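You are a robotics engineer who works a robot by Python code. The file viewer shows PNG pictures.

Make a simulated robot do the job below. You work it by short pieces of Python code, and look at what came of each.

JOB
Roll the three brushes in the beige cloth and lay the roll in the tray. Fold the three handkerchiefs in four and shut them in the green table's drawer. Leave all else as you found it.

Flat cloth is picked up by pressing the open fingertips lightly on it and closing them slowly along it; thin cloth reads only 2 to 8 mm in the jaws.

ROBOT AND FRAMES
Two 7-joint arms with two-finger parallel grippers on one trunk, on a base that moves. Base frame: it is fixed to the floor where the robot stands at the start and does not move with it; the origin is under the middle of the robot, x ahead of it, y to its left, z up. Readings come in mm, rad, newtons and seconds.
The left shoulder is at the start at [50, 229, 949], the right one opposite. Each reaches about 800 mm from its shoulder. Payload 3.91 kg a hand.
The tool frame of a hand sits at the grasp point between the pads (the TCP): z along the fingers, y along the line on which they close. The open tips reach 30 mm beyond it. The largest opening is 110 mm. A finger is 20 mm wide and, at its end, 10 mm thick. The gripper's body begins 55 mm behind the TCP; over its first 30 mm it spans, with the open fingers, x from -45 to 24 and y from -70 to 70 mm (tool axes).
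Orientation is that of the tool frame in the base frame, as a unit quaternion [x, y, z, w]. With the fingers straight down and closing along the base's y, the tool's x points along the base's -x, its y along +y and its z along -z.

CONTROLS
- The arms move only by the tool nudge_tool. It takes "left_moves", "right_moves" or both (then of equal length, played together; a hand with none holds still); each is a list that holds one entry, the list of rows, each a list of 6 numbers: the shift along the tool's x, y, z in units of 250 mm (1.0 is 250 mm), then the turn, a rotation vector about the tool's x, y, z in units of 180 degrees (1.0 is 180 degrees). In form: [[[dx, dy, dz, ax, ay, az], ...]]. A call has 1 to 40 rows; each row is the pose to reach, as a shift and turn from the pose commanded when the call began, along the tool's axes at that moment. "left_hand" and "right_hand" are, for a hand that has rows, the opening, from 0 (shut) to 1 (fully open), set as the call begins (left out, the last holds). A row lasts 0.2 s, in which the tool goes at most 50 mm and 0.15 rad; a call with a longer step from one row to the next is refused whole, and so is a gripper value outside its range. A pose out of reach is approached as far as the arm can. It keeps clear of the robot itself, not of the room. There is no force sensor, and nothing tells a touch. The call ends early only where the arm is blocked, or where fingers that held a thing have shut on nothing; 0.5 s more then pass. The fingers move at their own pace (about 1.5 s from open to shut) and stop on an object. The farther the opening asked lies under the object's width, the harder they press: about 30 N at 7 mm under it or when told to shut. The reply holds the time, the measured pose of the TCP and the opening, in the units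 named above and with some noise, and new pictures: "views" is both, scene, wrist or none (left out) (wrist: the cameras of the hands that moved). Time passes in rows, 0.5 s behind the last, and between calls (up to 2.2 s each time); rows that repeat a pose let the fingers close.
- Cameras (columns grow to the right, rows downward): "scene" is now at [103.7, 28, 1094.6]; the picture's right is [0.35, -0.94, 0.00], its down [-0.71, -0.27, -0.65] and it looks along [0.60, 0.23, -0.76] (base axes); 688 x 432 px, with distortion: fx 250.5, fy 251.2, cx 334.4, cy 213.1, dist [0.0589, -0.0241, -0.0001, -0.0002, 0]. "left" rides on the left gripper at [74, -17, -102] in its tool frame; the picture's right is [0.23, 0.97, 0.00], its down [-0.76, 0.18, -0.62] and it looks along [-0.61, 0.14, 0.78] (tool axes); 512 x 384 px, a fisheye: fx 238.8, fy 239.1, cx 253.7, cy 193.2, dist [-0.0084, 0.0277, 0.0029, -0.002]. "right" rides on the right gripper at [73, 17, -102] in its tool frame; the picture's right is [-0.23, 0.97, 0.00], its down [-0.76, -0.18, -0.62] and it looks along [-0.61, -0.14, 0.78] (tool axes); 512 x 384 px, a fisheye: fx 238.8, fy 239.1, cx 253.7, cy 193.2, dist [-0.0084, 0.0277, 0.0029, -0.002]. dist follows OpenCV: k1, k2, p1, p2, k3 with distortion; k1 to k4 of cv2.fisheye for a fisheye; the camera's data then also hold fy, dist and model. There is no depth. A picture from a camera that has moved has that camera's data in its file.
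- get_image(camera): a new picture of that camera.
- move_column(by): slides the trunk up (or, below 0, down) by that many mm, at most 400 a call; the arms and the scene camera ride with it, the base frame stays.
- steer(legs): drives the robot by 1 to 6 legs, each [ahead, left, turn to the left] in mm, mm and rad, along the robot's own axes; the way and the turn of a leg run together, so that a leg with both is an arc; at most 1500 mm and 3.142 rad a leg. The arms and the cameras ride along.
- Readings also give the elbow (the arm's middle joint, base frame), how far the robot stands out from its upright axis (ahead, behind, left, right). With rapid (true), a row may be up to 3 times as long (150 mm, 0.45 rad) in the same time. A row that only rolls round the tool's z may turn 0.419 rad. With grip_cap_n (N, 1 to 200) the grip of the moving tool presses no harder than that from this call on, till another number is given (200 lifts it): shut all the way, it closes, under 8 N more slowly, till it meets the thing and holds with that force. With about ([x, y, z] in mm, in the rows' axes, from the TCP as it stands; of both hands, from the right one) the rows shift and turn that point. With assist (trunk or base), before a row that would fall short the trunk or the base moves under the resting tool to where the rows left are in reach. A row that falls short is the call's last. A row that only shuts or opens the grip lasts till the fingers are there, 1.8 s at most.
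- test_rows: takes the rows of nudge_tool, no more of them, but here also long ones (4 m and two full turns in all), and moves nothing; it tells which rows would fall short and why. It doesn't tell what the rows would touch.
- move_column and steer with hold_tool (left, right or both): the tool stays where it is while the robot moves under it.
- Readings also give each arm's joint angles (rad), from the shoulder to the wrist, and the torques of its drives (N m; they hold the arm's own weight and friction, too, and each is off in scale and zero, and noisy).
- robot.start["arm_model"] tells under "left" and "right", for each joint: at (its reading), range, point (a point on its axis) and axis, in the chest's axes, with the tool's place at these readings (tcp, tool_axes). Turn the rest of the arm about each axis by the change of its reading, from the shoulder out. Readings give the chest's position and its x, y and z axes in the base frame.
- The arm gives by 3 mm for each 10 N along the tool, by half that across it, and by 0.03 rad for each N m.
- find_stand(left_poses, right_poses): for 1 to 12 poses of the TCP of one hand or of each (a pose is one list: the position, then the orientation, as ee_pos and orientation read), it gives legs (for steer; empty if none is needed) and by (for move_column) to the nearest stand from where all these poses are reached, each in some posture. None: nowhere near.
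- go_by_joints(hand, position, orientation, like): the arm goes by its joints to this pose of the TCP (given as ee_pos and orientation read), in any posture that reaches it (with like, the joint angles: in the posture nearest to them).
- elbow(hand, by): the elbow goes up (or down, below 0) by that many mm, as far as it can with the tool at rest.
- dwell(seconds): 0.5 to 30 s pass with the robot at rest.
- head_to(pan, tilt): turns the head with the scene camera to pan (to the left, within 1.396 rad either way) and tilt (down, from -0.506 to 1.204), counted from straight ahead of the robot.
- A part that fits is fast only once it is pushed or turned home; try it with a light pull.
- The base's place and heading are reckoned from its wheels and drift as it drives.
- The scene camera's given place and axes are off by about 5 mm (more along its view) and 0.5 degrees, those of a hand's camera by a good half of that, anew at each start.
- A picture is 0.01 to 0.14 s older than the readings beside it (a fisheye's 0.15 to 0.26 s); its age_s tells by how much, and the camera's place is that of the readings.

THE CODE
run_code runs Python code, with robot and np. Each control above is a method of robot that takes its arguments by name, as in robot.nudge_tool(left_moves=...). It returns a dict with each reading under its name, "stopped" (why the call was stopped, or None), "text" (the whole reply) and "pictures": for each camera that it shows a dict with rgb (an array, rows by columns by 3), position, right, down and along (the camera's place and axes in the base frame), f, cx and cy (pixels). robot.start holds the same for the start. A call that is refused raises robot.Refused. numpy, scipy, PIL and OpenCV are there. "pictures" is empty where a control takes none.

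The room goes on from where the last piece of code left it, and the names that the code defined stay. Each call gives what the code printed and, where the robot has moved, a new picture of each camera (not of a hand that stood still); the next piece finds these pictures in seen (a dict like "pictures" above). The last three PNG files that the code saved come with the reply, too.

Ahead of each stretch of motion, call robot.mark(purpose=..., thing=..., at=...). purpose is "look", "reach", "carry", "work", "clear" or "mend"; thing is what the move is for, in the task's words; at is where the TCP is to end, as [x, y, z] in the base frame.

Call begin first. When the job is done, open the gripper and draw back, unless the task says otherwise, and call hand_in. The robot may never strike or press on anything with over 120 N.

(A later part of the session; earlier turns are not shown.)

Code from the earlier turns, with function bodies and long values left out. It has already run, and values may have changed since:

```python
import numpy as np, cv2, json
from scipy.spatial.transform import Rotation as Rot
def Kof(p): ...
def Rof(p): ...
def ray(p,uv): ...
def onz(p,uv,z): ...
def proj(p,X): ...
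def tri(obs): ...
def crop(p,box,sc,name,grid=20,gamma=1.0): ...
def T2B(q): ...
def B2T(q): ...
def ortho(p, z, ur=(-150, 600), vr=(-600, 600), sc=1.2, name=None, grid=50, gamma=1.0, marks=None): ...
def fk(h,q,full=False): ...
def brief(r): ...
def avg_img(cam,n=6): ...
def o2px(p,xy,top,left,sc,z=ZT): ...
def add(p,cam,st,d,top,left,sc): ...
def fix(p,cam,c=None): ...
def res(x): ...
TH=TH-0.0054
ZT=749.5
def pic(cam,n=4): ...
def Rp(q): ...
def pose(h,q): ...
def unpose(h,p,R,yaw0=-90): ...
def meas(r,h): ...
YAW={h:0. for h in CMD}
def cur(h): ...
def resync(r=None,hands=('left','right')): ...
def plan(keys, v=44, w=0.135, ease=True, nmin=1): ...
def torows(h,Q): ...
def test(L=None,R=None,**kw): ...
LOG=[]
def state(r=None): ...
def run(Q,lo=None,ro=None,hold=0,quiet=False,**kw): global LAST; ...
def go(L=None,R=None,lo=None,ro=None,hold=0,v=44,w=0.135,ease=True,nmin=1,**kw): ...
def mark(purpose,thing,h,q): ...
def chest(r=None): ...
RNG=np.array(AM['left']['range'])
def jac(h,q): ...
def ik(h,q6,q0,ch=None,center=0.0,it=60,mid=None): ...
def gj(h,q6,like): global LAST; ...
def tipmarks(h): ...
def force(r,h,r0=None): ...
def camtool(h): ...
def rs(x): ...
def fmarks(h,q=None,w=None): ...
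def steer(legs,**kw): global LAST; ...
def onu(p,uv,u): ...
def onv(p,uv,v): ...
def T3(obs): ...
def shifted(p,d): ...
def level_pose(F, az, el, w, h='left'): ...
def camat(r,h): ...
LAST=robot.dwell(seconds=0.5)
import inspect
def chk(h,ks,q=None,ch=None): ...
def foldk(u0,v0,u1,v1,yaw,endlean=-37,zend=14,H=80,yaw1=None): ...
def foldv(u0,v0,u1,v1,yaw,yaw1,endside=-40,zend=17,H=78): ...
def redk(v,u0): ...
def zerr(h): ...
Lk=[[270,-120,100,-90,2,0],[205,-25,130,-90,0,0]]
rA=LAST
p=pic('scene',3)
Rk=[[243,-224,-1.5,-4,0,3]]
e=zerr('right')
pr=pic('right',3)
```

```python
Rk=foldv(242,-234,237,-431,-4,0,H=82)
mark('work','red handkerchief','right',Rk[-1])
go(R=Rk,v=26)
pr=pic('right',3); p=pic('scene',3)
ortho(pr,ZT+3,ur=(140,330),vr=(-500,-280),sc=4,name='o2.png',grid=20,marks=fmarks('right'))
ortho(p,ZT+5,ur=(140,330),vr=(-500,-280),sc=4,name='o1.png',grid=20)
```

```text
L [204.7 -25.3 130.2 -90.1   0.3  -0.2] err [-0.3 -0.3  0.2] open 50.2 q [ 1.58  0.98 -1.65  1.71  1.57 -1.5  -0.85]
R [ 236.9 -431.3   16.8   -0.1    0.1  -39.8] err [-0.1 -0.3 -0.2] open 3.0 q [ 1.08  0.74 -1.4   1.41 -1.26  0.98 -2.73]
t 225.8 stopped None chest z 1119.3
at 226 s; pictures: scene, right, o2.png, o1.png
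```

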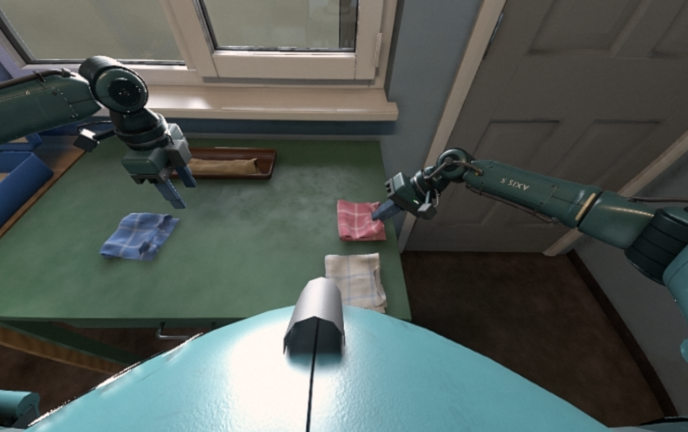

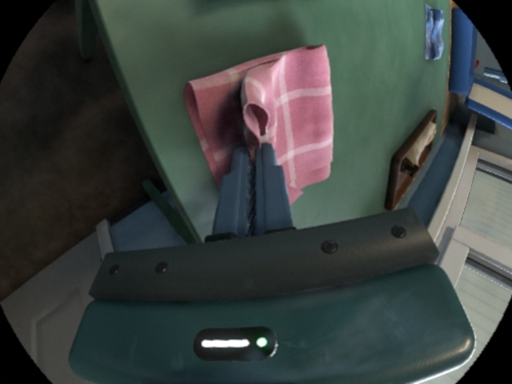

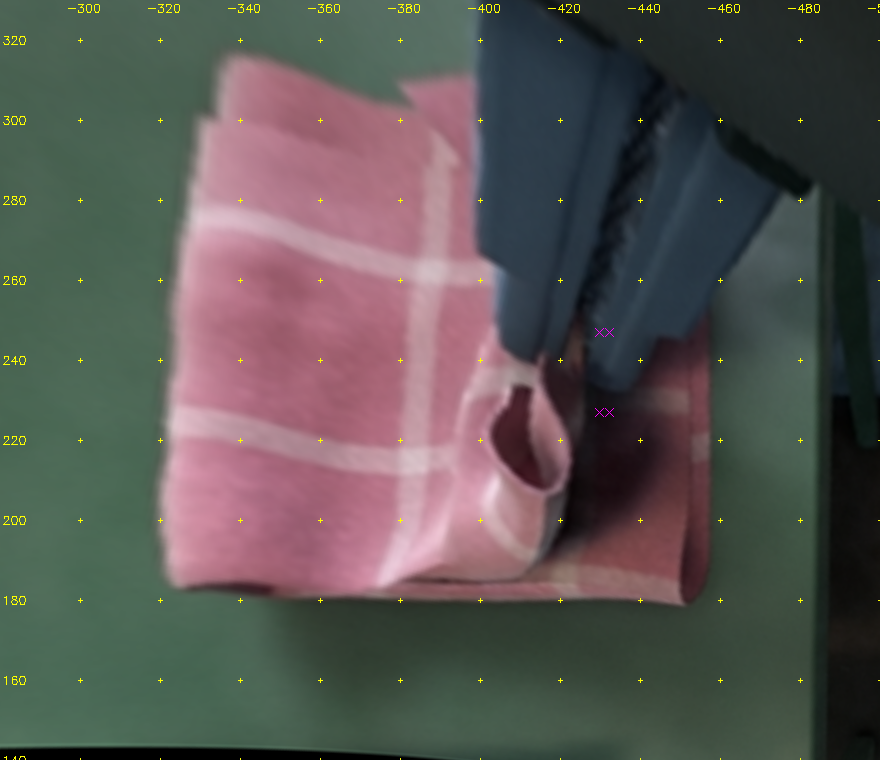

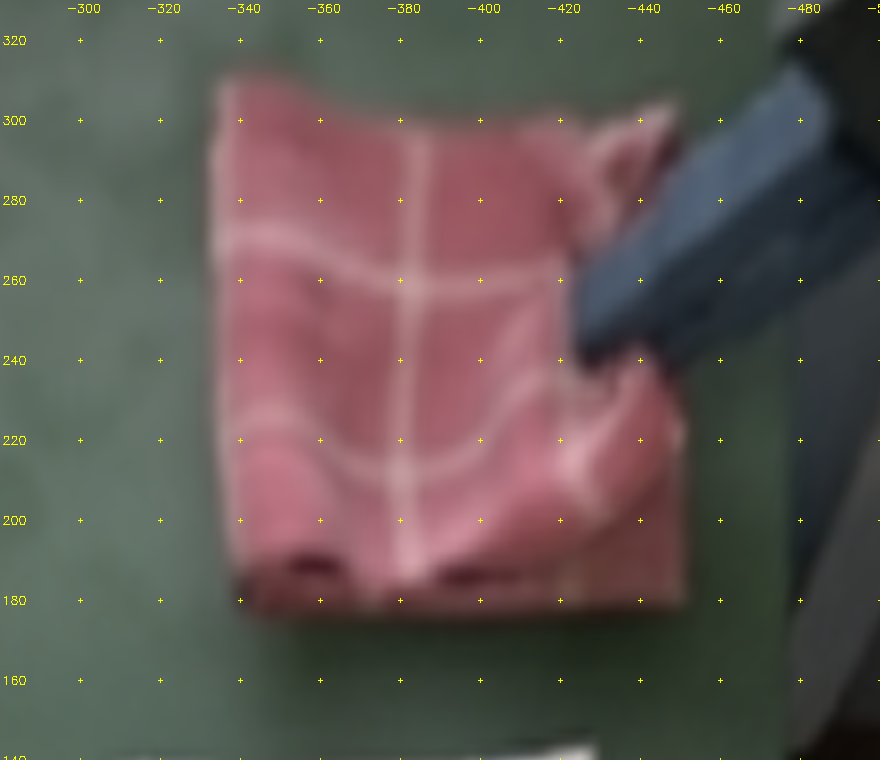

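```python
Rk=[[237,-440,21,0,0,-40],[237,-474,22,0,0,-37],[238,-478,62,0,0,-24],[240,-410,85,0,0,-8]]
mark('clear','red handkerchief','right',Rk[-1])
go(R=[[237,-432,20,0,0,-40]],ro=17,ease=False,hold=1,quiet=True)
go(R=Rk,v=28)
pr=pic('right',3); p=pic('scene',3)
ortho(pr,ZT+8,ur=(140,330),vr=(-500,-280),sc=4,name='o2.png',grid=20)
ortho(p,ZT+8,ur=(140,330),vr=(-500,-280),sc=4,name='o1.png',grid=20)
```

```text
L [204.8 -25.4 130.2 -90.1   0.3  -0.2] err [-0.2 -0.4  0.2] open 50.2 q [ 1.58  0.98 -1.65  1.71  1.57 -1.5  -0.84]
R [ 239.9 -409.8   85.2   -0.1   -0.2   -7.9] err [-0.1  0.2  0.2] open 16.8 q [ 1.45  0.51 -1.6   1.5  -1.6   1.36 -2.15]
t 228.5 stopped None chest z 1119.4
at 229 s; pictures: scene, right, o2.png, o1.png
```

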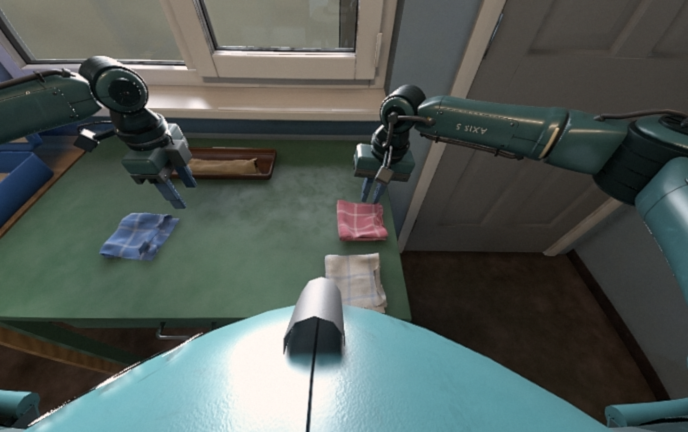

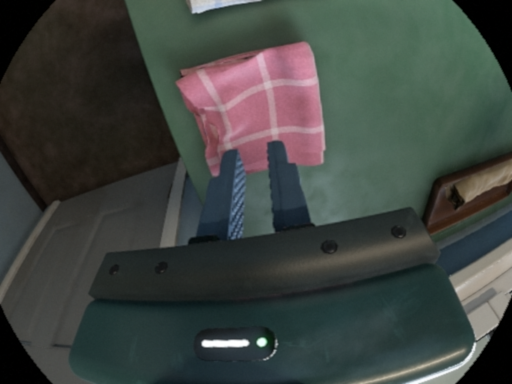

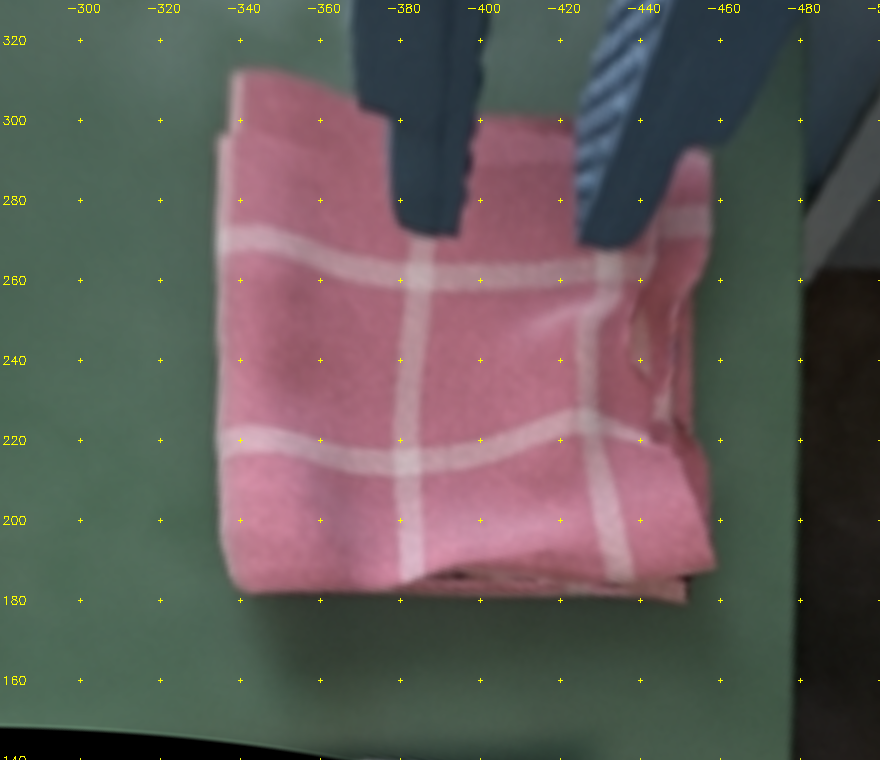

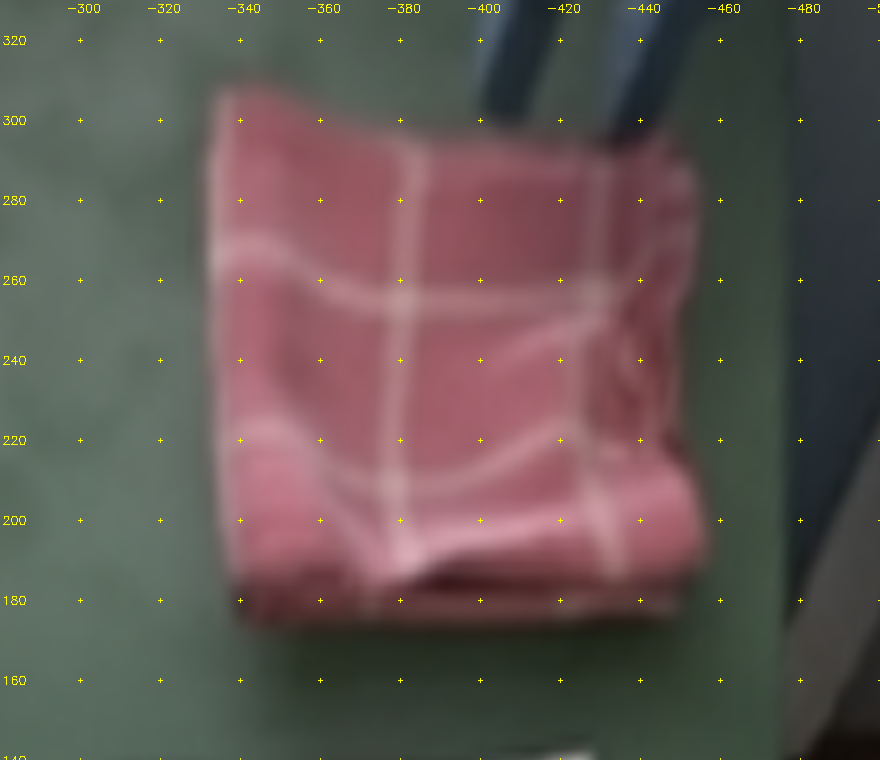

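```python
Rk=[[242,-358,55,0,0,2],[243,-349,28,0,0,5],[243,-349,10,0,0,5]]
mark('reach','red handkerchief','right',[243,-349,0,0,0,5])
go(R=Rk[:2],ro=38,v=30,quiet=True); rA=LAST
pr=pic('right',2)
ortho(pr,ZT+8,ur=(160,330),vr=(-470,-290),sc=4,name='o2.png',grid=20,marks=fmarks('right'))
go(R=[[243,-349,0,0,0,5]],v=14)
print(force(LAST,'right',rA).round(1))
```

```text
L [204.4 -25.5 130.7 -90.1   0.1  -0.2] err [-0.6 -0.5  0.7] open 50.2 q [ 1.58  0.98 -1.65  1.71  1.57 -1.5  -0.85]
R [ 242.8 -348.9    2.3    0.    -0.1    4.7] err [-0.2  0.1  2.3] open 37.6 q [ 1.36  0.15 -1.74  1.17 -1.73  1.38 -2.08]
t 231.0 stopped None chest z 1119.6
[-0.7 -0.9  4.8]
at 231 s; pictures: scene, right, o2.png
```

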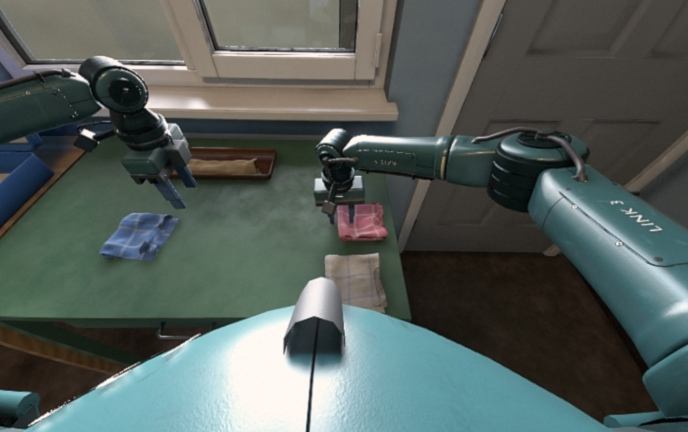

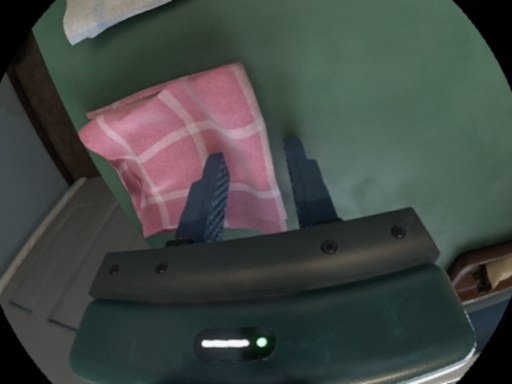

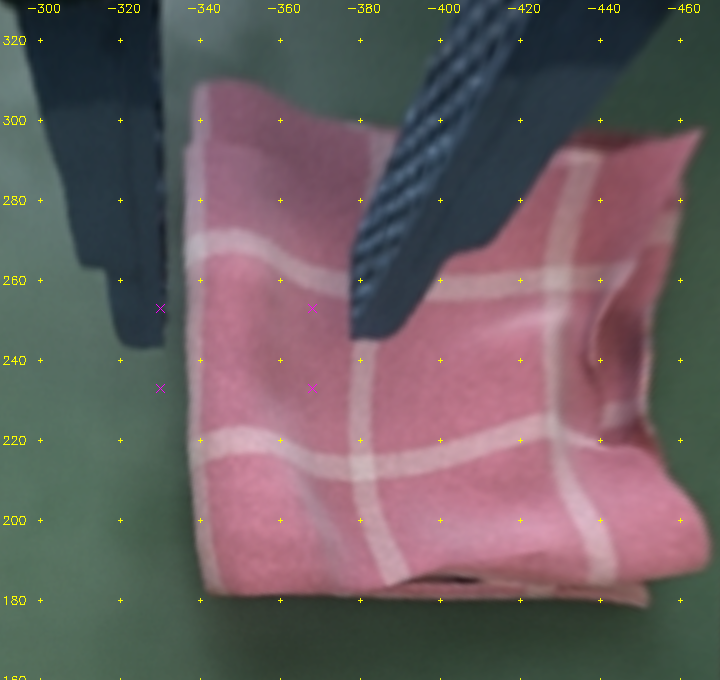

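```python
mark('reach','red handkerchief','right',[243,-362,0,0,0,5])
go(R=[[243,-362,0,0,0,5]],ro=0,nmin=3,ease=False,hold=3,grip_cap_n=15)
pr=pic('right',3); p=pic('scene',3)
crop(pr,(60,40,350,260),3.5,'c.png',0)
ortho(p,ZT+8,ur=(140,330),vr=(-500,-280),sc=4,name='o1.png',grid=20)
```

```text
L [204.6 -25.3 130.3 -90.1   0.1  -0.2] err [-0.4 -0.3  0.3] open 50.2 q [ 1.58  0.98 -1.65  1.71  1.57 -1.5  -0.85]
R [ 243.6 -360.9    2.     0.2   -0.4    4.9] err [0.6 1.1 2. ] open 3.0 q [ 1.37  0.18 -1.74  1.2  -1.74  1.38 -2.08]
t 233.1 stopped None chest z 1119.4
at 233 s; pictures: scene, right, c.png, o1.png
```

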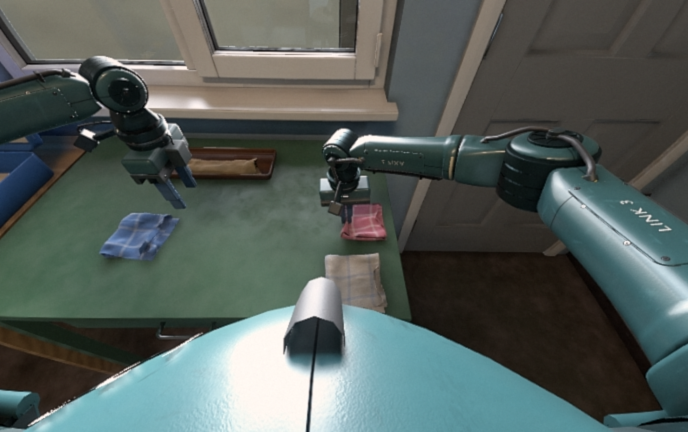

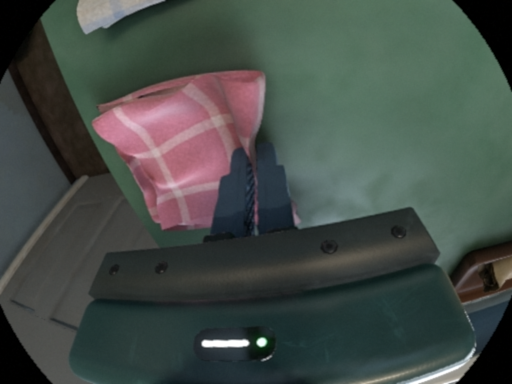

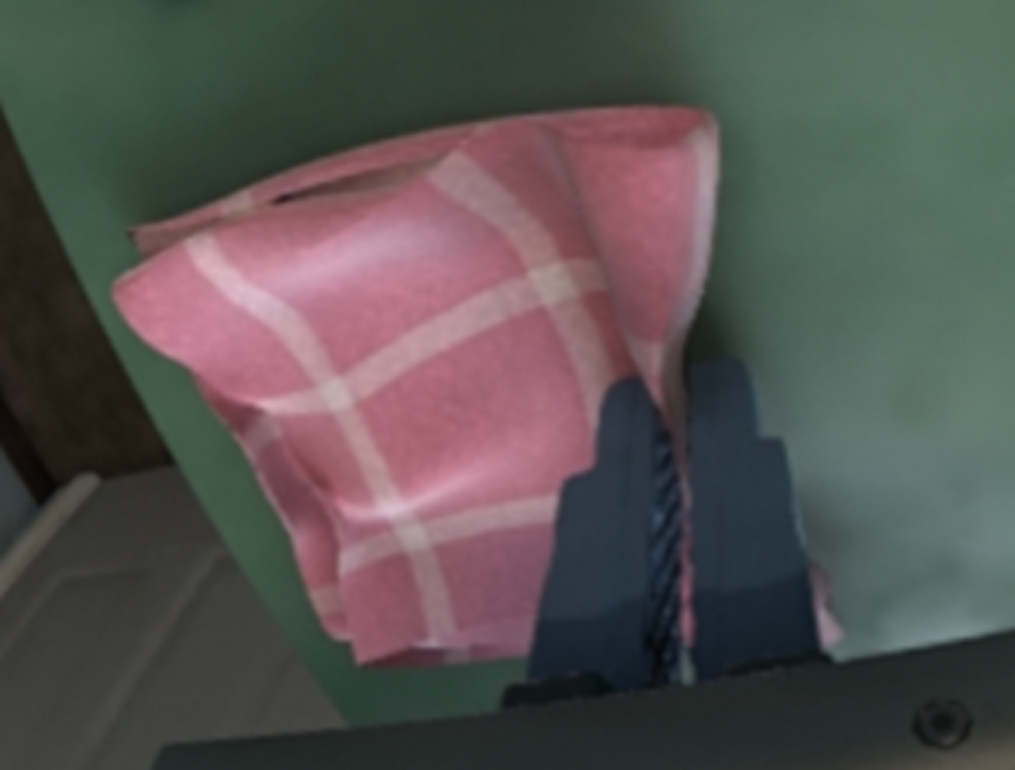

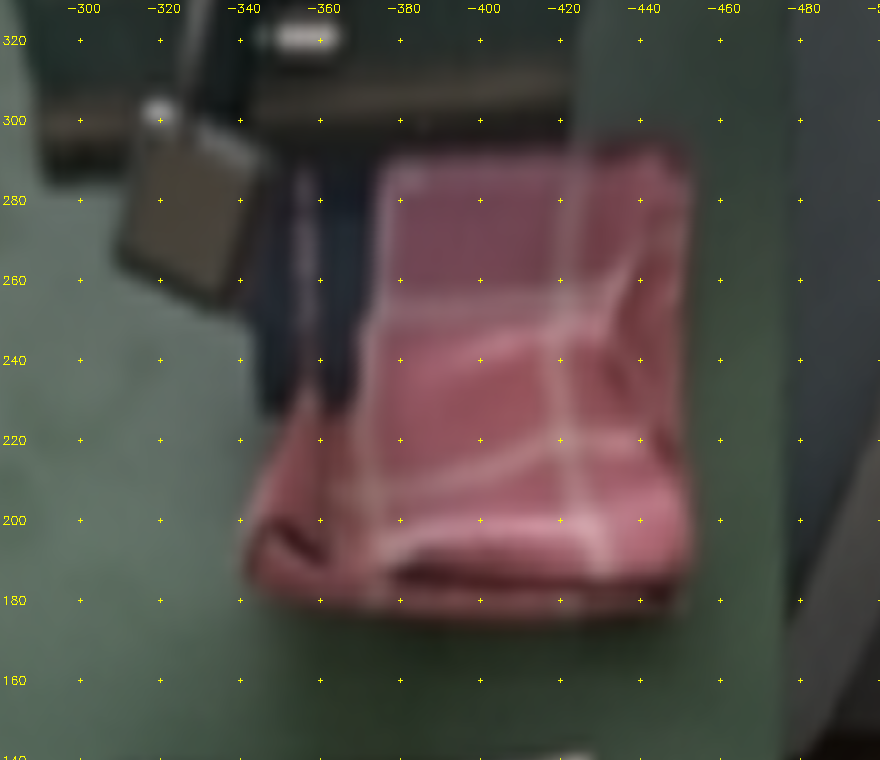

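```python
Rk=[[242,-372,45,0,0,3],[236,-395,110,0,0,0],[215,-400,155,0,0,0]]
mark('carry','red handkerchief','right',Rk[-1])
go(R=Rk,v=26)
pr=pic('right',3); p=pic('scene',3)
crop(p,(300,130,430,270),6,'c.png',0)
crop(pr,(130,40,350,260),3.5,'c2.png',0)
```

```text
L [204.7 -25.3 130.1 -90.1   0.3  -0.2] err [-0.3 -0.3  0.1] open 50.2 q [ 1.58  0.98 -1.65  1.71  1.57 -1.5  -0.85]
R [ 214.9 -400.2  155.6    0.1   -0.1    0.2] err [-0.1 -0.2  0.6] open 3.0 q [ 1.6   0.45 -1.58  1.58 -1.55  1.57 -2.  ]
t 235.1 stopped None chest z 1119.4
at 236 s; pictures: scene, right, c.png, c2.png
```

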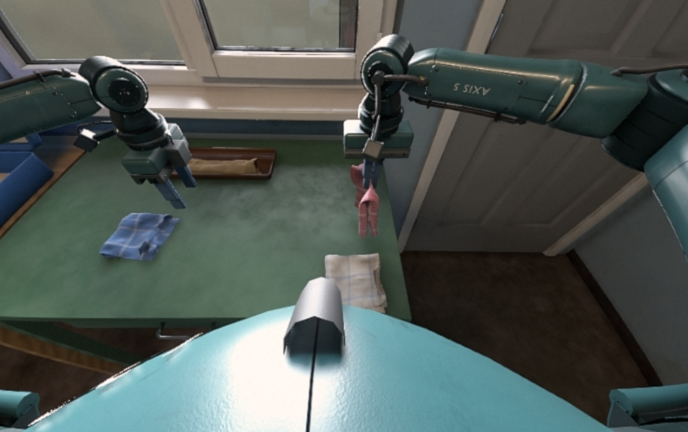

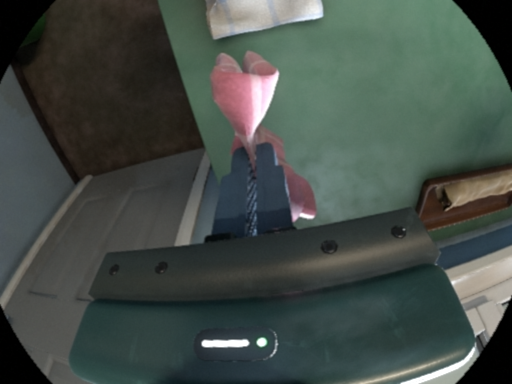

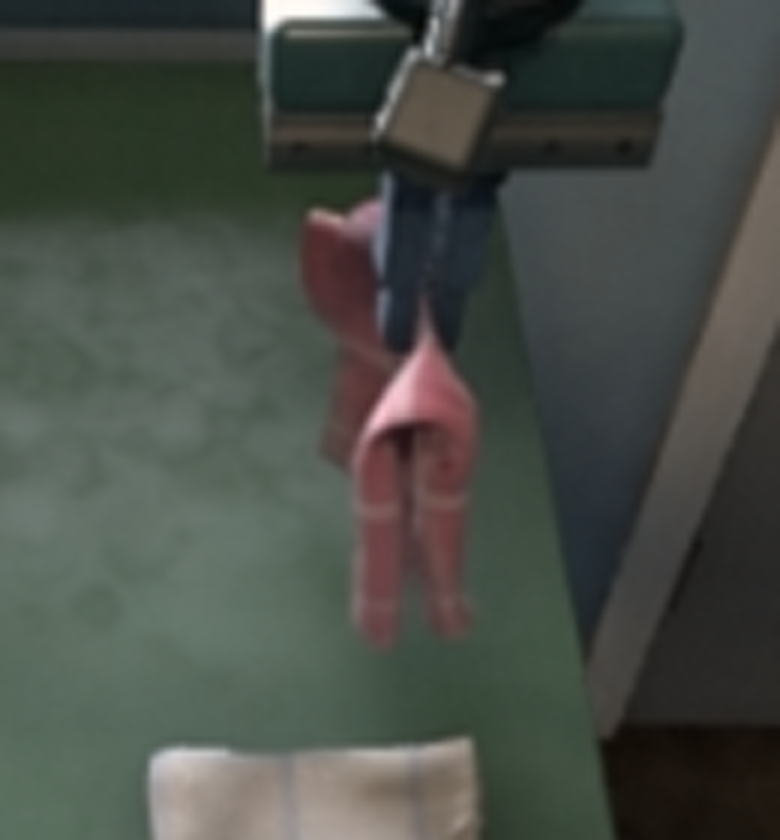

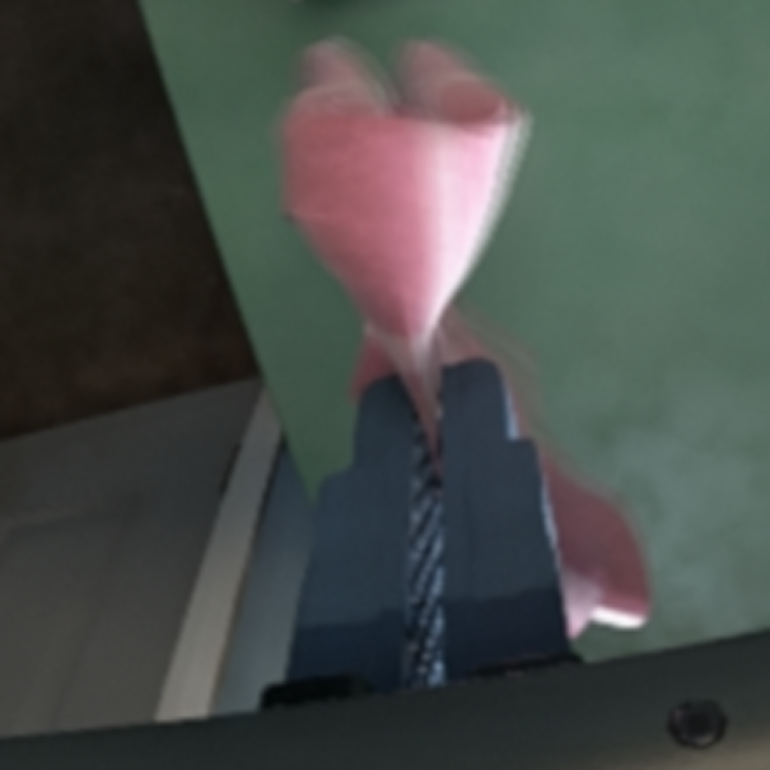

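```python
c0,C0=chest()
def chat(u,v,z): return (T2B([u,v,z]),C0)
def chk2(h,ks,ch,q=None):
    q=np.array(LAST[h+'_joint angles']) if q is None else q
    # start from the same joint posture
    x_,Rt=fk(h,q); prev=unpose(h,ch[1]@x_+ch[0],ch[1]@Rt,YAW[h])
    for k in ks:
        k=np.array(k,float)
        for s in np.linspace(0,1,8)[1:]:
            q,e,a,el=ik(h,prev+(k-prev)*s,q,ch=ch)
        prev=k
        print(h[0],k.astype(int).tolist(),np.round(q,2),round(e,1),round(a,3),el.round(),'m',np.round(np.minimum(q-RNG[:,0],RNG[:,1]-q).min(),2))
    return q
Lks=[[-50,20,-50,-90,-50,25],[-4,15,-85,-90,-50,25],[-100,15,-87,-90,-38,25],[-200,15,-88,-90,-25,25],[-210,20,0,-90,-15,15],[0,150,80,-45,0,0],[185,185,0,0,0,5],[170,150,150,0,0,0],[-85,200,20,0,0,0],[-85,110,-85,0,0,-25],[-85,70,-80,0,0,-25]]
Rks=[[-85,-210,20,0,0,0],[-85,-115,-85,0,0,25],[-85,-75,-80,0,0,25],[-70,-100,60,0,0,0],[75,-320,0,0,0,5],[60,-340,150,0,0,0],[-85,60,20,0,0,0],[-85,-35,-85,0,0,-25]]
for (u,v,z) in [(-443,-100,1120),(-443,-70,1040)]:
    print(u,v,z); chk2('left',Lks,chat(u,v,z)); chk2('right',Rks,chat(u,v,z))
# handle from the stored scene pictures
olds=[r for r in LOG if r.get('pictures') and 'scene' in r['pictures']]
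print([r['t'] for r in olds])
ps=fix(olds[-2]['pictures']['scene'],'scene'); crop(ps,(60,270,330,330),4.5,'c.png',10,gamma=.7)
crop(p,(60,300,330,360),4.5,'c2.png',10,gamma=.7)
```

```text
-443 -100 1120
l [-50, 20, -50, -90, -50, 25] [ 0.66  0.95 -1.67  2.05 -0.45 -0.71  0.28] 0.0 0.0 [-276.  370.  964.] m 0.46
l [-4, 15, -85, -90, -50, 25] [ 0.68  0.83 -1.65  1.82 -0.45 -0.59  0.32] 0.0 0.0 [-255.  346.  946.] m 0.69
l [-100, 15, -87, -90, -38, 25] [ 0.67  0.94 -1.76  2.06 -0.27 -0.71  0.24] 0.0 0.0 [-273.  367.  961.] m 0.45
l [-200, 15, -88, -90, -25, 25] [ 0.62  1.   -1.85  2.24 -0.15 -0.8   0.22] 0.0 0.0 [-292.  380.  968.] m 0.27
l [-210, 20, 0, -90, -15, 15] [ 0.87  0.97 -1.79  2.51  0.39 -1.25  0.11] 13.9 0.034 [-251.  375.  994.] m 0.0
l [0, 150, 80, -45, 0, 0] [ 1.31  0.95 -1.46  1.84  1.39 -1.51  0.1 ] 0.0 0.0 [-204.  370. 1070.] m 0.5
l [185, 185, 0, 0, 0, 5] [ 1.27  0.34 -1.4   0.46  1.47 -1.34  0.09] 0.0 0.0 [-108.  216. 1036.] m 0.42
l [170, 150, 150, 0, 0, 0] [ 1.5   0.48 -1.42  0.92  1.45 -1.63  0.43] 0.0 0.0 [-111.  256. 1103.] m 0.38
l [-85, 200, 20, 0, 0, 0] [ 1.13  1.22 -1.53  2.08  1.25 -1.32  0.89] 0.0 0.0 [-281.  414. 1067.] m 0.43
l [-85, 110, -85, 0, 0, -25] [ 1.01  0.58 -1.74  1.77  0.88 -1.66  1.34] 0.0 0.0 [-168.  284.  973.] m 0.35
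l [-85, 70, -80, 0, 0, -25] [ 1.    0.47 -1.72  1.73  0.9  -1.71  1.39] 0.0 0.0 [-155.  253.  964.] m 0.3
r [-85, -210, 20, 0, 0, 0] [ 1.36  0.64 -1.78  2.04 -1.88  1.35 -1.69] 0.0 0.0 [-138. -498. 1061.] m 0.47
r [-85, -115, -85, 0, 0, 25] [ 1.17 -0.05 -1.95  1.34 -1.92  1.59 -1.59] 0.0 0.0 [-111. -293.  993.] m 0.35
r [-85, -75, -80, 0, 0, 25] [ 1.16 -0.18 -1.93  1.2  -1.9   1.61 -1.62] 0.0 0.0 [-119. -255.  992.] m 0.23
r [-70, -100, 60, 0, 0, 0] [ 1.37  0.29 -1.64  1.82 -1.79  1.49 -1.59] 0.0 0.0 [ -96. -398. 1059.] m 0.51
r [75, -320, 0, 0, 0, 5] [ 1.34  0.63 -1.7   1.41 -1.78  1.35 -2.32] 0.0 0.0 [-137. -495. 1058.] m 0.66
r [60, -340, 150, 0, 0, 0] [ 1.57  0.82 -1.56  1.61 -1.57  1.58 -2.35] 0.0 0.0 [-164. -540. 1120.] m 0.43
r [-85, 60, 20, 0, 0, 0] [ 1.31 -0.24 -1.72  1.29 -1.79  1.42 -1.58] 0.0 0.0 [-107. -236. 1040.] m 0.16
r [-85, -35, -85, 0, 0, -25] [ 1.06  0.32 -1.8   1.63 -2.05  0.82 -1.71] 0.0 0.0 [-132. -406.  969.] m 0.72
-443 -70 1040
l [-50, 20, -50, -90, -50, 25] [ 0.9   0.94 -1.75  2.28 -0.2  -0.92  0.17] 0.0 0.0 [-242.  398.  913.] m 0.23
l [-4, 15, -85, -90, -50, 25] [ 0.9   0.85 -1.74  2.06 -0.19 -0.79  0.19] 0.0 0.0 [-224.  380.  901.] m 0.45
l [-100, 15, -87, -90, -38, 25] [ 0.87  0.92 -1.81  2.3  -0.05 -0.93  0.17] 0.0 0.0 [-242.  395.  906.] m 0.21
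l [-200, 15, -88, -90, -25, 25] [ 0.8   0.96 -1.88  2.49  0.02 -1.06  0.19] 0.0 0.0 [-260.  402.  900.] m 0.02
l [-210, 20, 0, -90, -15, 15] [ 1.06  0.83 -1.65  2.51  0.7  -1.5   0.24] 68.3 0.193 [-200.  375.  930.] m 0.0
l [0, 150, 80, -45, 0, 0] [ 1.4   0.87 -1.33  1.87  1.5  -1.71  0.19] 0.0 0.0 [-183.  385. 1009.] m 0.3
l [185, 185, 0, 0, 0, 5] [ 1.37  0.42 -1.34  0.72  1.42 -1.5   0.28] 0.0 0.0 [-108.  269.  985.] m 0.51
l [170, 150, 150, 0, 0, 0] [ 1.61  0.4  -1.33  0.88  1.44 -1.79  0.46] 0.0 0.0 [-102.  263. 1056.] m 0.22
l [-85, 200, 20, 0, 0, 0] [ 1.21  1.18 -1.36  2.19  1.4  -1.55  0.99] 0.0 0.0 [-267.  439.  997.] m 0.33
l [-85, 110, -85, 0, 0, -25] [ 1.11  0.55 -1.64  1.92  1.02 -1.85  1.41] 0.0 0.0 [-149.  306.  917.] m 0.16
l [-85, 70, -80, 0, 0, -25] [ 1.11  0.43 -1.63  1.86  1.05 -1.89  1.46] 0.0 0.0 [-135.  271.  910.] m 0.12
r [-85, -210, 20, 0, 0, 0] [ 1.5   0.77 -1.67  2.16 -1.69  1.48 -1.75] 0.0 0.0 [-157. -500. 1022.] m 0.36
r [-85, -115, -85, 0, 0, 25] [ 1.35  0.09 -1.89  1.62 -1.81  1.69 -1.53] 0.0 0.0 [ -91. -306.  964.] m 0.32
r [-85, -75, -80, 0, 0, 25] [ 1.33 -0.03 -1.87  1.5  -1.78  1.71 -1.53] 0.0 0.0 [ -93. -268.  962.] m 0.29
r [-70, -100, 60, 0, 0, 0] [ 1.51  0.4  -1.54  1.94 -1.62  1.6  -1.6 ] 0.0 0.0 [ -99. -399. 1023.] m 0.41
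r [75, -320, 0, 0, 0, 5] [ 1.45  0.75 -1.61  1.51 -1.71  1.5  -2.36] 0.0 0.0 [-152. -494. 1011.] m 0.5
r [60, -340, 150, 0, 0, 0] [ 1.68  0.86 -1.47  1.56 -1.5   1.75 -2.42] 0.0 0.0 [-175. -519. 1066.] m 0.26
r [-85, 60, 20, 0, 0, 0] [ 1.47 -0.12 -1.63  1.49 -1.66  1.52 -1.52] 0.0 0.0 [ -89. -240. 1009.] m 0.28
r [-85, -35, -85, 0, 0, -25] [ 1.18  0.46 -1.72  1.88 -1.96  0.95 -1.67] 0.0 0.0 [-128. -419.  929.] m 0.63
[57.5, 67.4, 85.7, 175.6, 203.4]
at 236 s; pictures: c.png, c2.png
```

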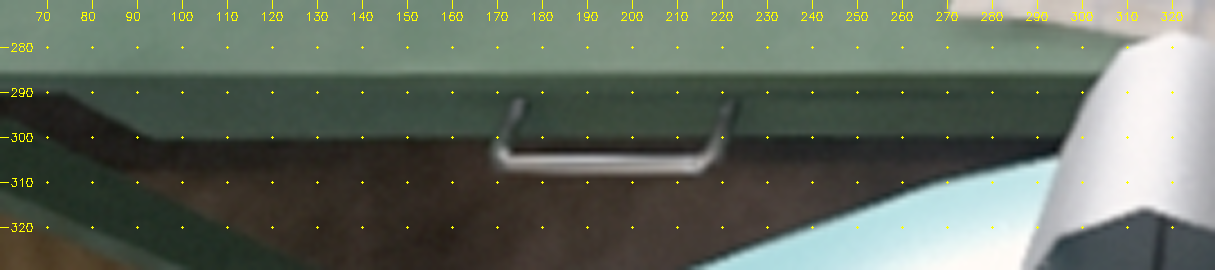

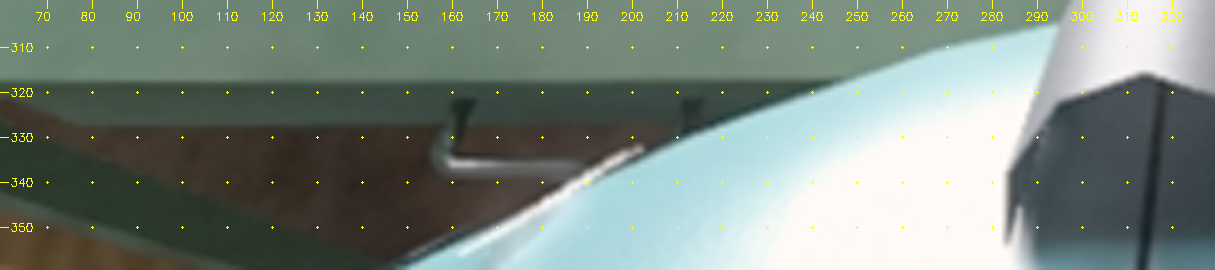

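```python
pold=p
b=B2T(list(LAST['robot x, y, heading'][:2])+[0]); print(b)
mark('carry','red handkerchief','right',[38,-180,155,0,0,0])
r=steer([[float(-447-b[0]),float(-92-b[1]),0.0]])
p=pic('scene',5); pl=pic('left',3); pr=pic('right',2)
crop(p,(100,220,400,310),4,'c.png',10,gamma=.7)
ortho(p,ZT,ur=(-80,420),vr=(-520,420),sc=1.2,name='o1.png',grid=50)
```

```text
[-266.317 -316.855    0.   ]
L [ 28.5 192.5 130.1 -90.3   0.3  -0.2] err [0. 0. 0.] open 50.2 q [ 1.58  0.98 -1.65  1.71  1.57 -1.5  -0.85]
R [  36.8 -182.5  155.1   -0.2   -0.1    0.2] err [0. 0. 0.] open 3.0 q [ 1.6   0.45 -1.58  1.58 -1.55  1.57 -2.01]
t 238.5 stopped None chest z 1119.3
[-446.954  -97.965 1119.3  ] [63.5, -136.5, 0.37] [530.0, 300.0, 540.0, 400.0]
at 240 s; pictures: scene, right, left, c.png, o1.png
```

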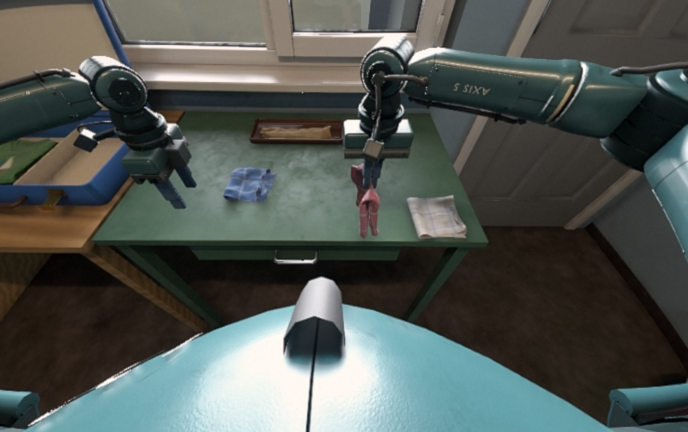

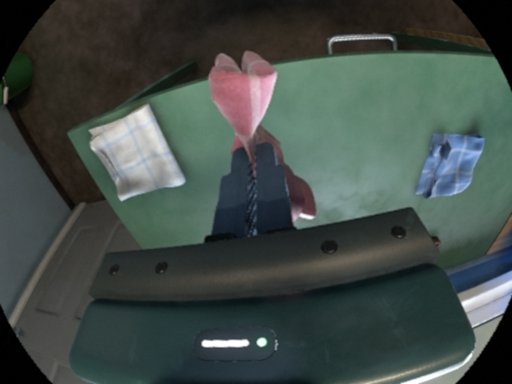

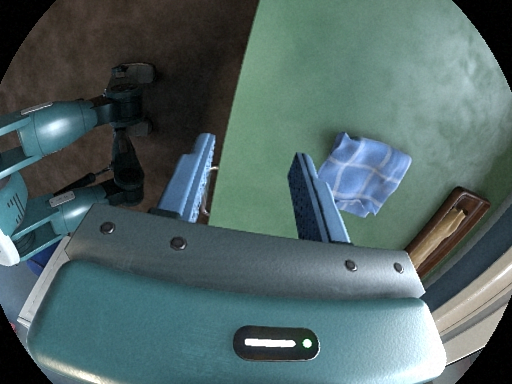

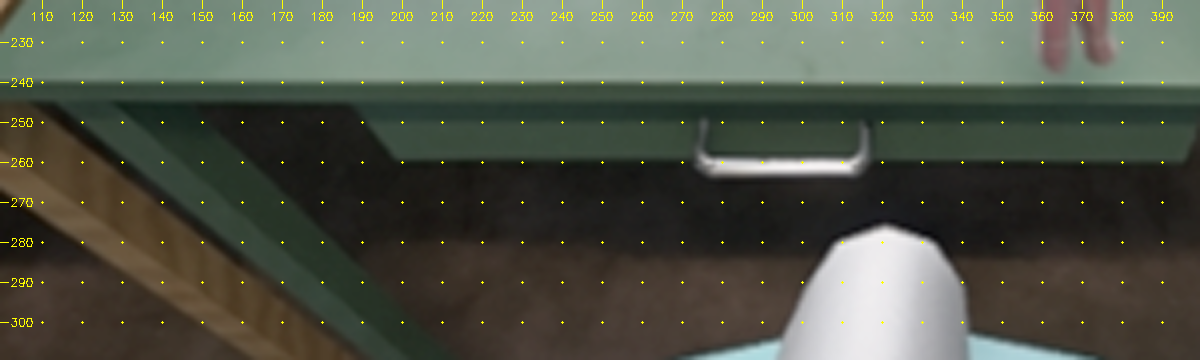

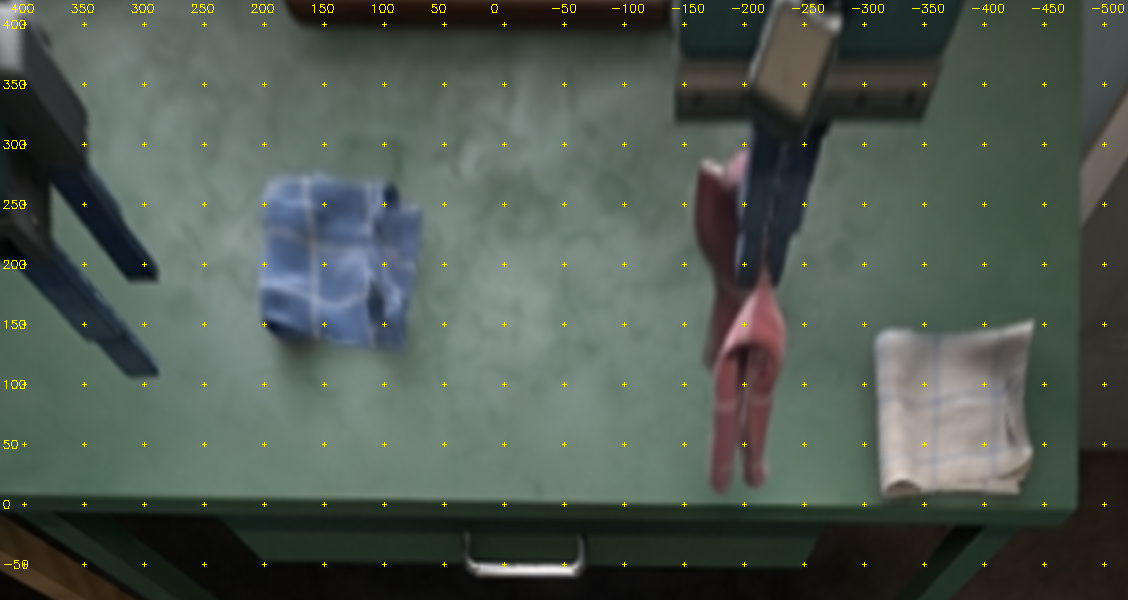

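```python
pr=pic('right',4)
crop(pr,(315,20,415,70),10,'c.png',10)
crop(p,(262,238,332,273),14,'c2.png',5,gamma=.7)
crop(pl,(185,150,245,230),9,'c3.png',10)
```

```text
at 240 s; pictures: c.png, c2.png, c3.png
```

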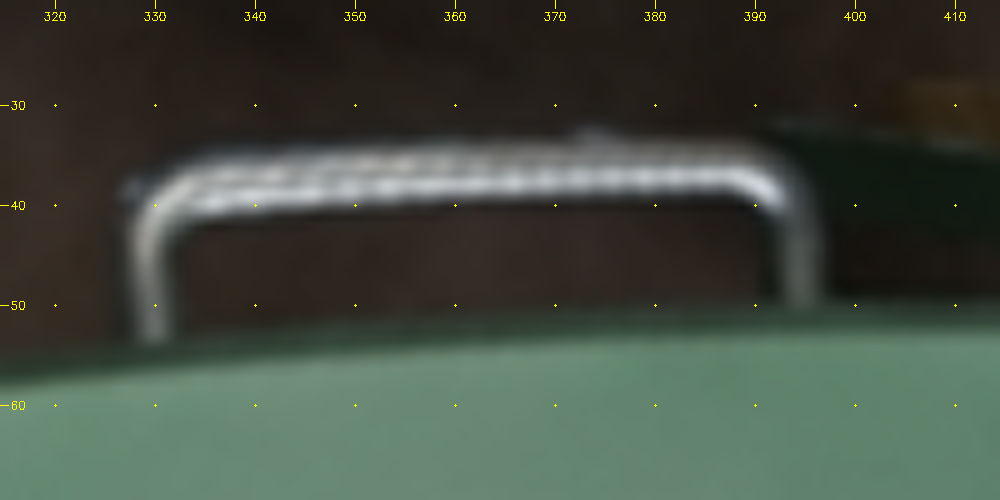

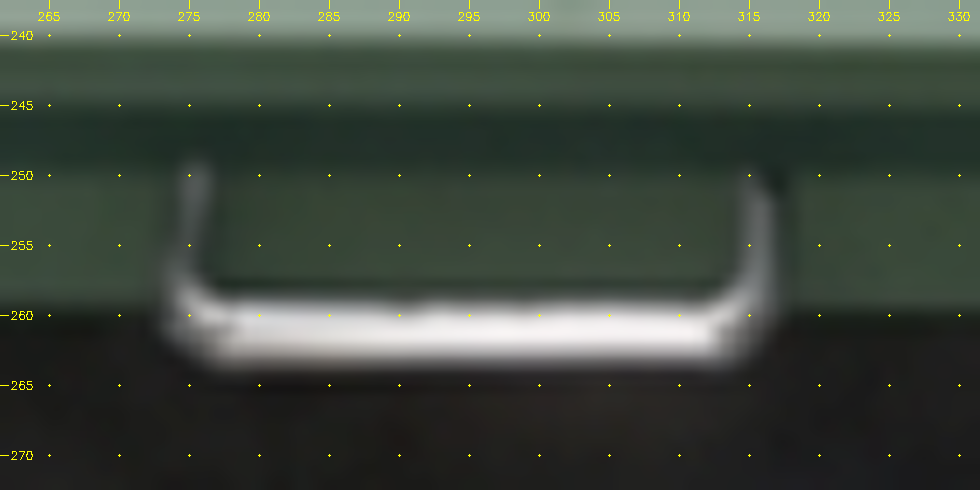

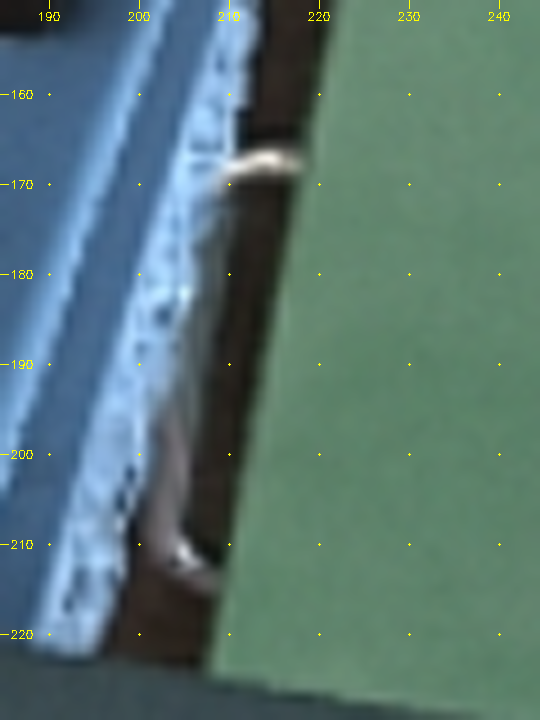

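```python
A=[(p,(274.7,261.0)),(pr,(394.2,36.3)),(pl,(208.5,168.0))]
B=[(p,(315.8,261.3)),(pr,(329.0,38.3)),(pl,(201.5,211.0))]
print(T3(A),T3(A[:2])); print(T3(B),T3(B[:2]))
zb=T3(A[:2])[0][2]
for uv in [(275.5,249.5),(315,249.7)]: print('post foot',(B2T(onz(p,uv,ZT+zb))-[0,0,ZT]).round(1))
for uv in [(200,240.3),(300,240.7),(390,241.2)]: print('table edge',(B2T(onz(p,uv,ZT))-[0,0,ZT]).round(1))
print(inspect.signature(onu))
for uv,u in [((300,244.8),2),((198,259.5),25),((395,259.8),25),((188,246),25)]: print(uv,u,onu(p,uv,u))
for uv in [(330,53.5+3.3),(394,49.7+3.3)]: print('edge r',(B2T(onz(pr,uv,ZT))-[0,0,ZT]).round(1))
for uv in [(219,162),(209,215)]: print('edge l',(B2T(onz(pl,uv,ZT))-[0,0,ZT]).round(1))
```

```text
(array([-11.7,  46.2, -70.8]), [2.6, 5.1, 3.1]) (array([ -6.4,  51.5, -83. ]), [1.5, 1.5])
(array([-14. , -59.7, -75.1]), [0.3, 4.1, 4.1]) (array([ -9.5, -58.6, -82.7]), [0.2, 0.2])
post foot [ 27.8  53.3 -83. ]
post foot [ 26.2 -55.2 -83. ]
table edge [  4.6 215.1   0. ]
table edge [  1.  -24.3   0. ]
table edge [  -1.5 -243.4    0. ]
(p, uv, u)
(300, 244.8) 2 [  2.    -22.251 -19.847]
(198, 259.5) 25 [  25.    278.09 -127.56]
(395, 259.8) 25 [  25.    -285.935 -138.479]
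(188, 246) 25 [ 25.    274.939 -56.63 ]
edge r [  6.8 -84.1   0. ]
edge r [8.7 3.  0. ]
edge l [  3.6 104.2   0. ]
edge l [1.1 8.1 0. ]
at 240 s; pictures: none, as the robot has not moved
```

```python
def handpts(h,q,w):
    p_,R=pose(h,q); P={}
    def box(x,y,z,n=4): return np.array([[a,b,c] for a in np.linspace(*x,n) for b in np.linspace(*y,n) for c in np.linspace(*z,n)])
    f=[]
    for s in(-1,1):
        for z,t in[(30,10),(12,10),(10,15),(-10,17),(-30,21),(-55,25)]:
            for x in(-10,10):
                f+= [[x,s*w/2,z],[x,s*(w/2+t),z]]
    P['fing']=np.array(f); P['body']=box((-48,28),(-76,76),(-125,-55),7)
    cy=-17 if h=='left' else 17
    P['cam']=box((55,102),(cy-22,cy+22),(-140,-90)); P['wrist']=box((-50,50),(-50,50),(-240,-125))
    return {k:B2T(p_+v@R.T)-[0,0,ZT] for k,v in P.items()}
def boxd(X,lo,hi): 
    d=np.maximum(np.array(lo)-X,X-np.array(hi)); return (np.linalg.norm(np.maximum(d,0),axis=1)+np.minimum(d.max(1),0)).min()
OBS={'top':([0,-476,-21],[600,476,0]),'front':([24,-280,-135],[42,280,-22])}
def clear(h,Q,w,obs=None):
    obs=obs or OBS; res={}
    for q in Q:
        for k,X in handpts(h,q,w).items():
            for o,(lo,hi) in obs.items(): res[k,o]=min(res.get((k,o),1e9),boxd(X,lo,hi))
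    print({f'{a}/{b}':round(v) for (a,b),v in res.items() if v<60})
def atbar(B,lean,side,back):
    q=np.array([*B,-90,lean,side],float); d=Rot.from_euler('z',-TH).apply(pose('left',q)[1][:,2]); q[:3]+=d*(14-back); return q
BAR=np.array([-11,2,-76.])
pre=atbar(BAR,-48,25,52); G=atbar(BAR,-48,25,0); print(pre.round(),G.round())
Lk=[[-45,120,70,-90,-22,12],[-68,50,-8,-90,-42,22],pre]
clear('left',plan({'left':Lk})['left'],40); clear('left',[G],34)
test(L=Lk+[G,atbar(BAR-[100,0,0],-38,25,0),atbar(BAR-[190,0,0],-27,25,0)])
```

```text
[-37.  18. -53. -90. -48.  25.] [ -2.  -4. -84. -90. -48.  25.]
{'fing/top': 20, 'fing/front': 37, 'body/top': 57}
{'fing/top': 14, 'fing/front': 4, 'body/top': 14, 'body/front': 43, 'cam/top': 50}
15 rows: every row is in reach
at 240 s; pictures: scene
```

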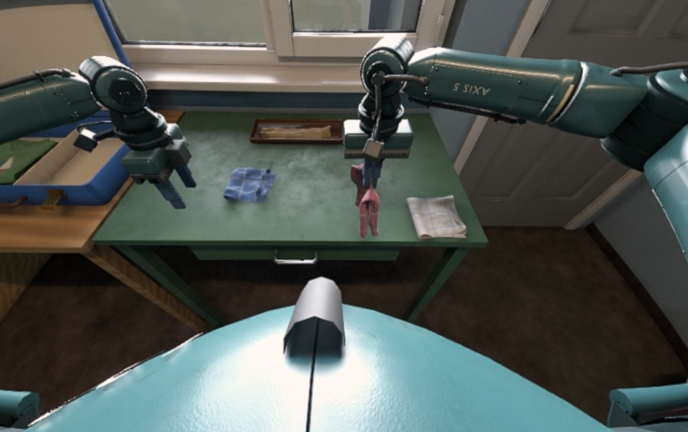

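```python
pre=atbar(BAR,-53,25,50)
Lk=[[-45,120,70,-90,-24,12],[-70,50,-8,-90,-46,22],pre]
mark('reach','drawer handle','left',atbar(BAR,-53,25,0))
go(L=Lk,lo=32)
rA=LAST
pl=pic('left',4)
crop(pl,(130,60,390,260),4,'c.png',10,gamma=.7)
```

```text
L [-37.3  16.8 -56.5 -90.1 -52.9  25.1] err [-0.3 -0.4 -0.1] open 32.0 q [ 0.7   0.91 -1.71  1.98 -0.55 -0.71  0.36]
R [  36.6 -182.   155.2   -0.2   -0.1    0.2] err [-0.2  0.5  0.1] open 3.0 q [ 1.6   0.45 -1.58  1.58 -1.55  1.57 -2.01]
t 242.5 stopped None chest z 1119.1
at 243 s; pictures: scene, left, c.png
```

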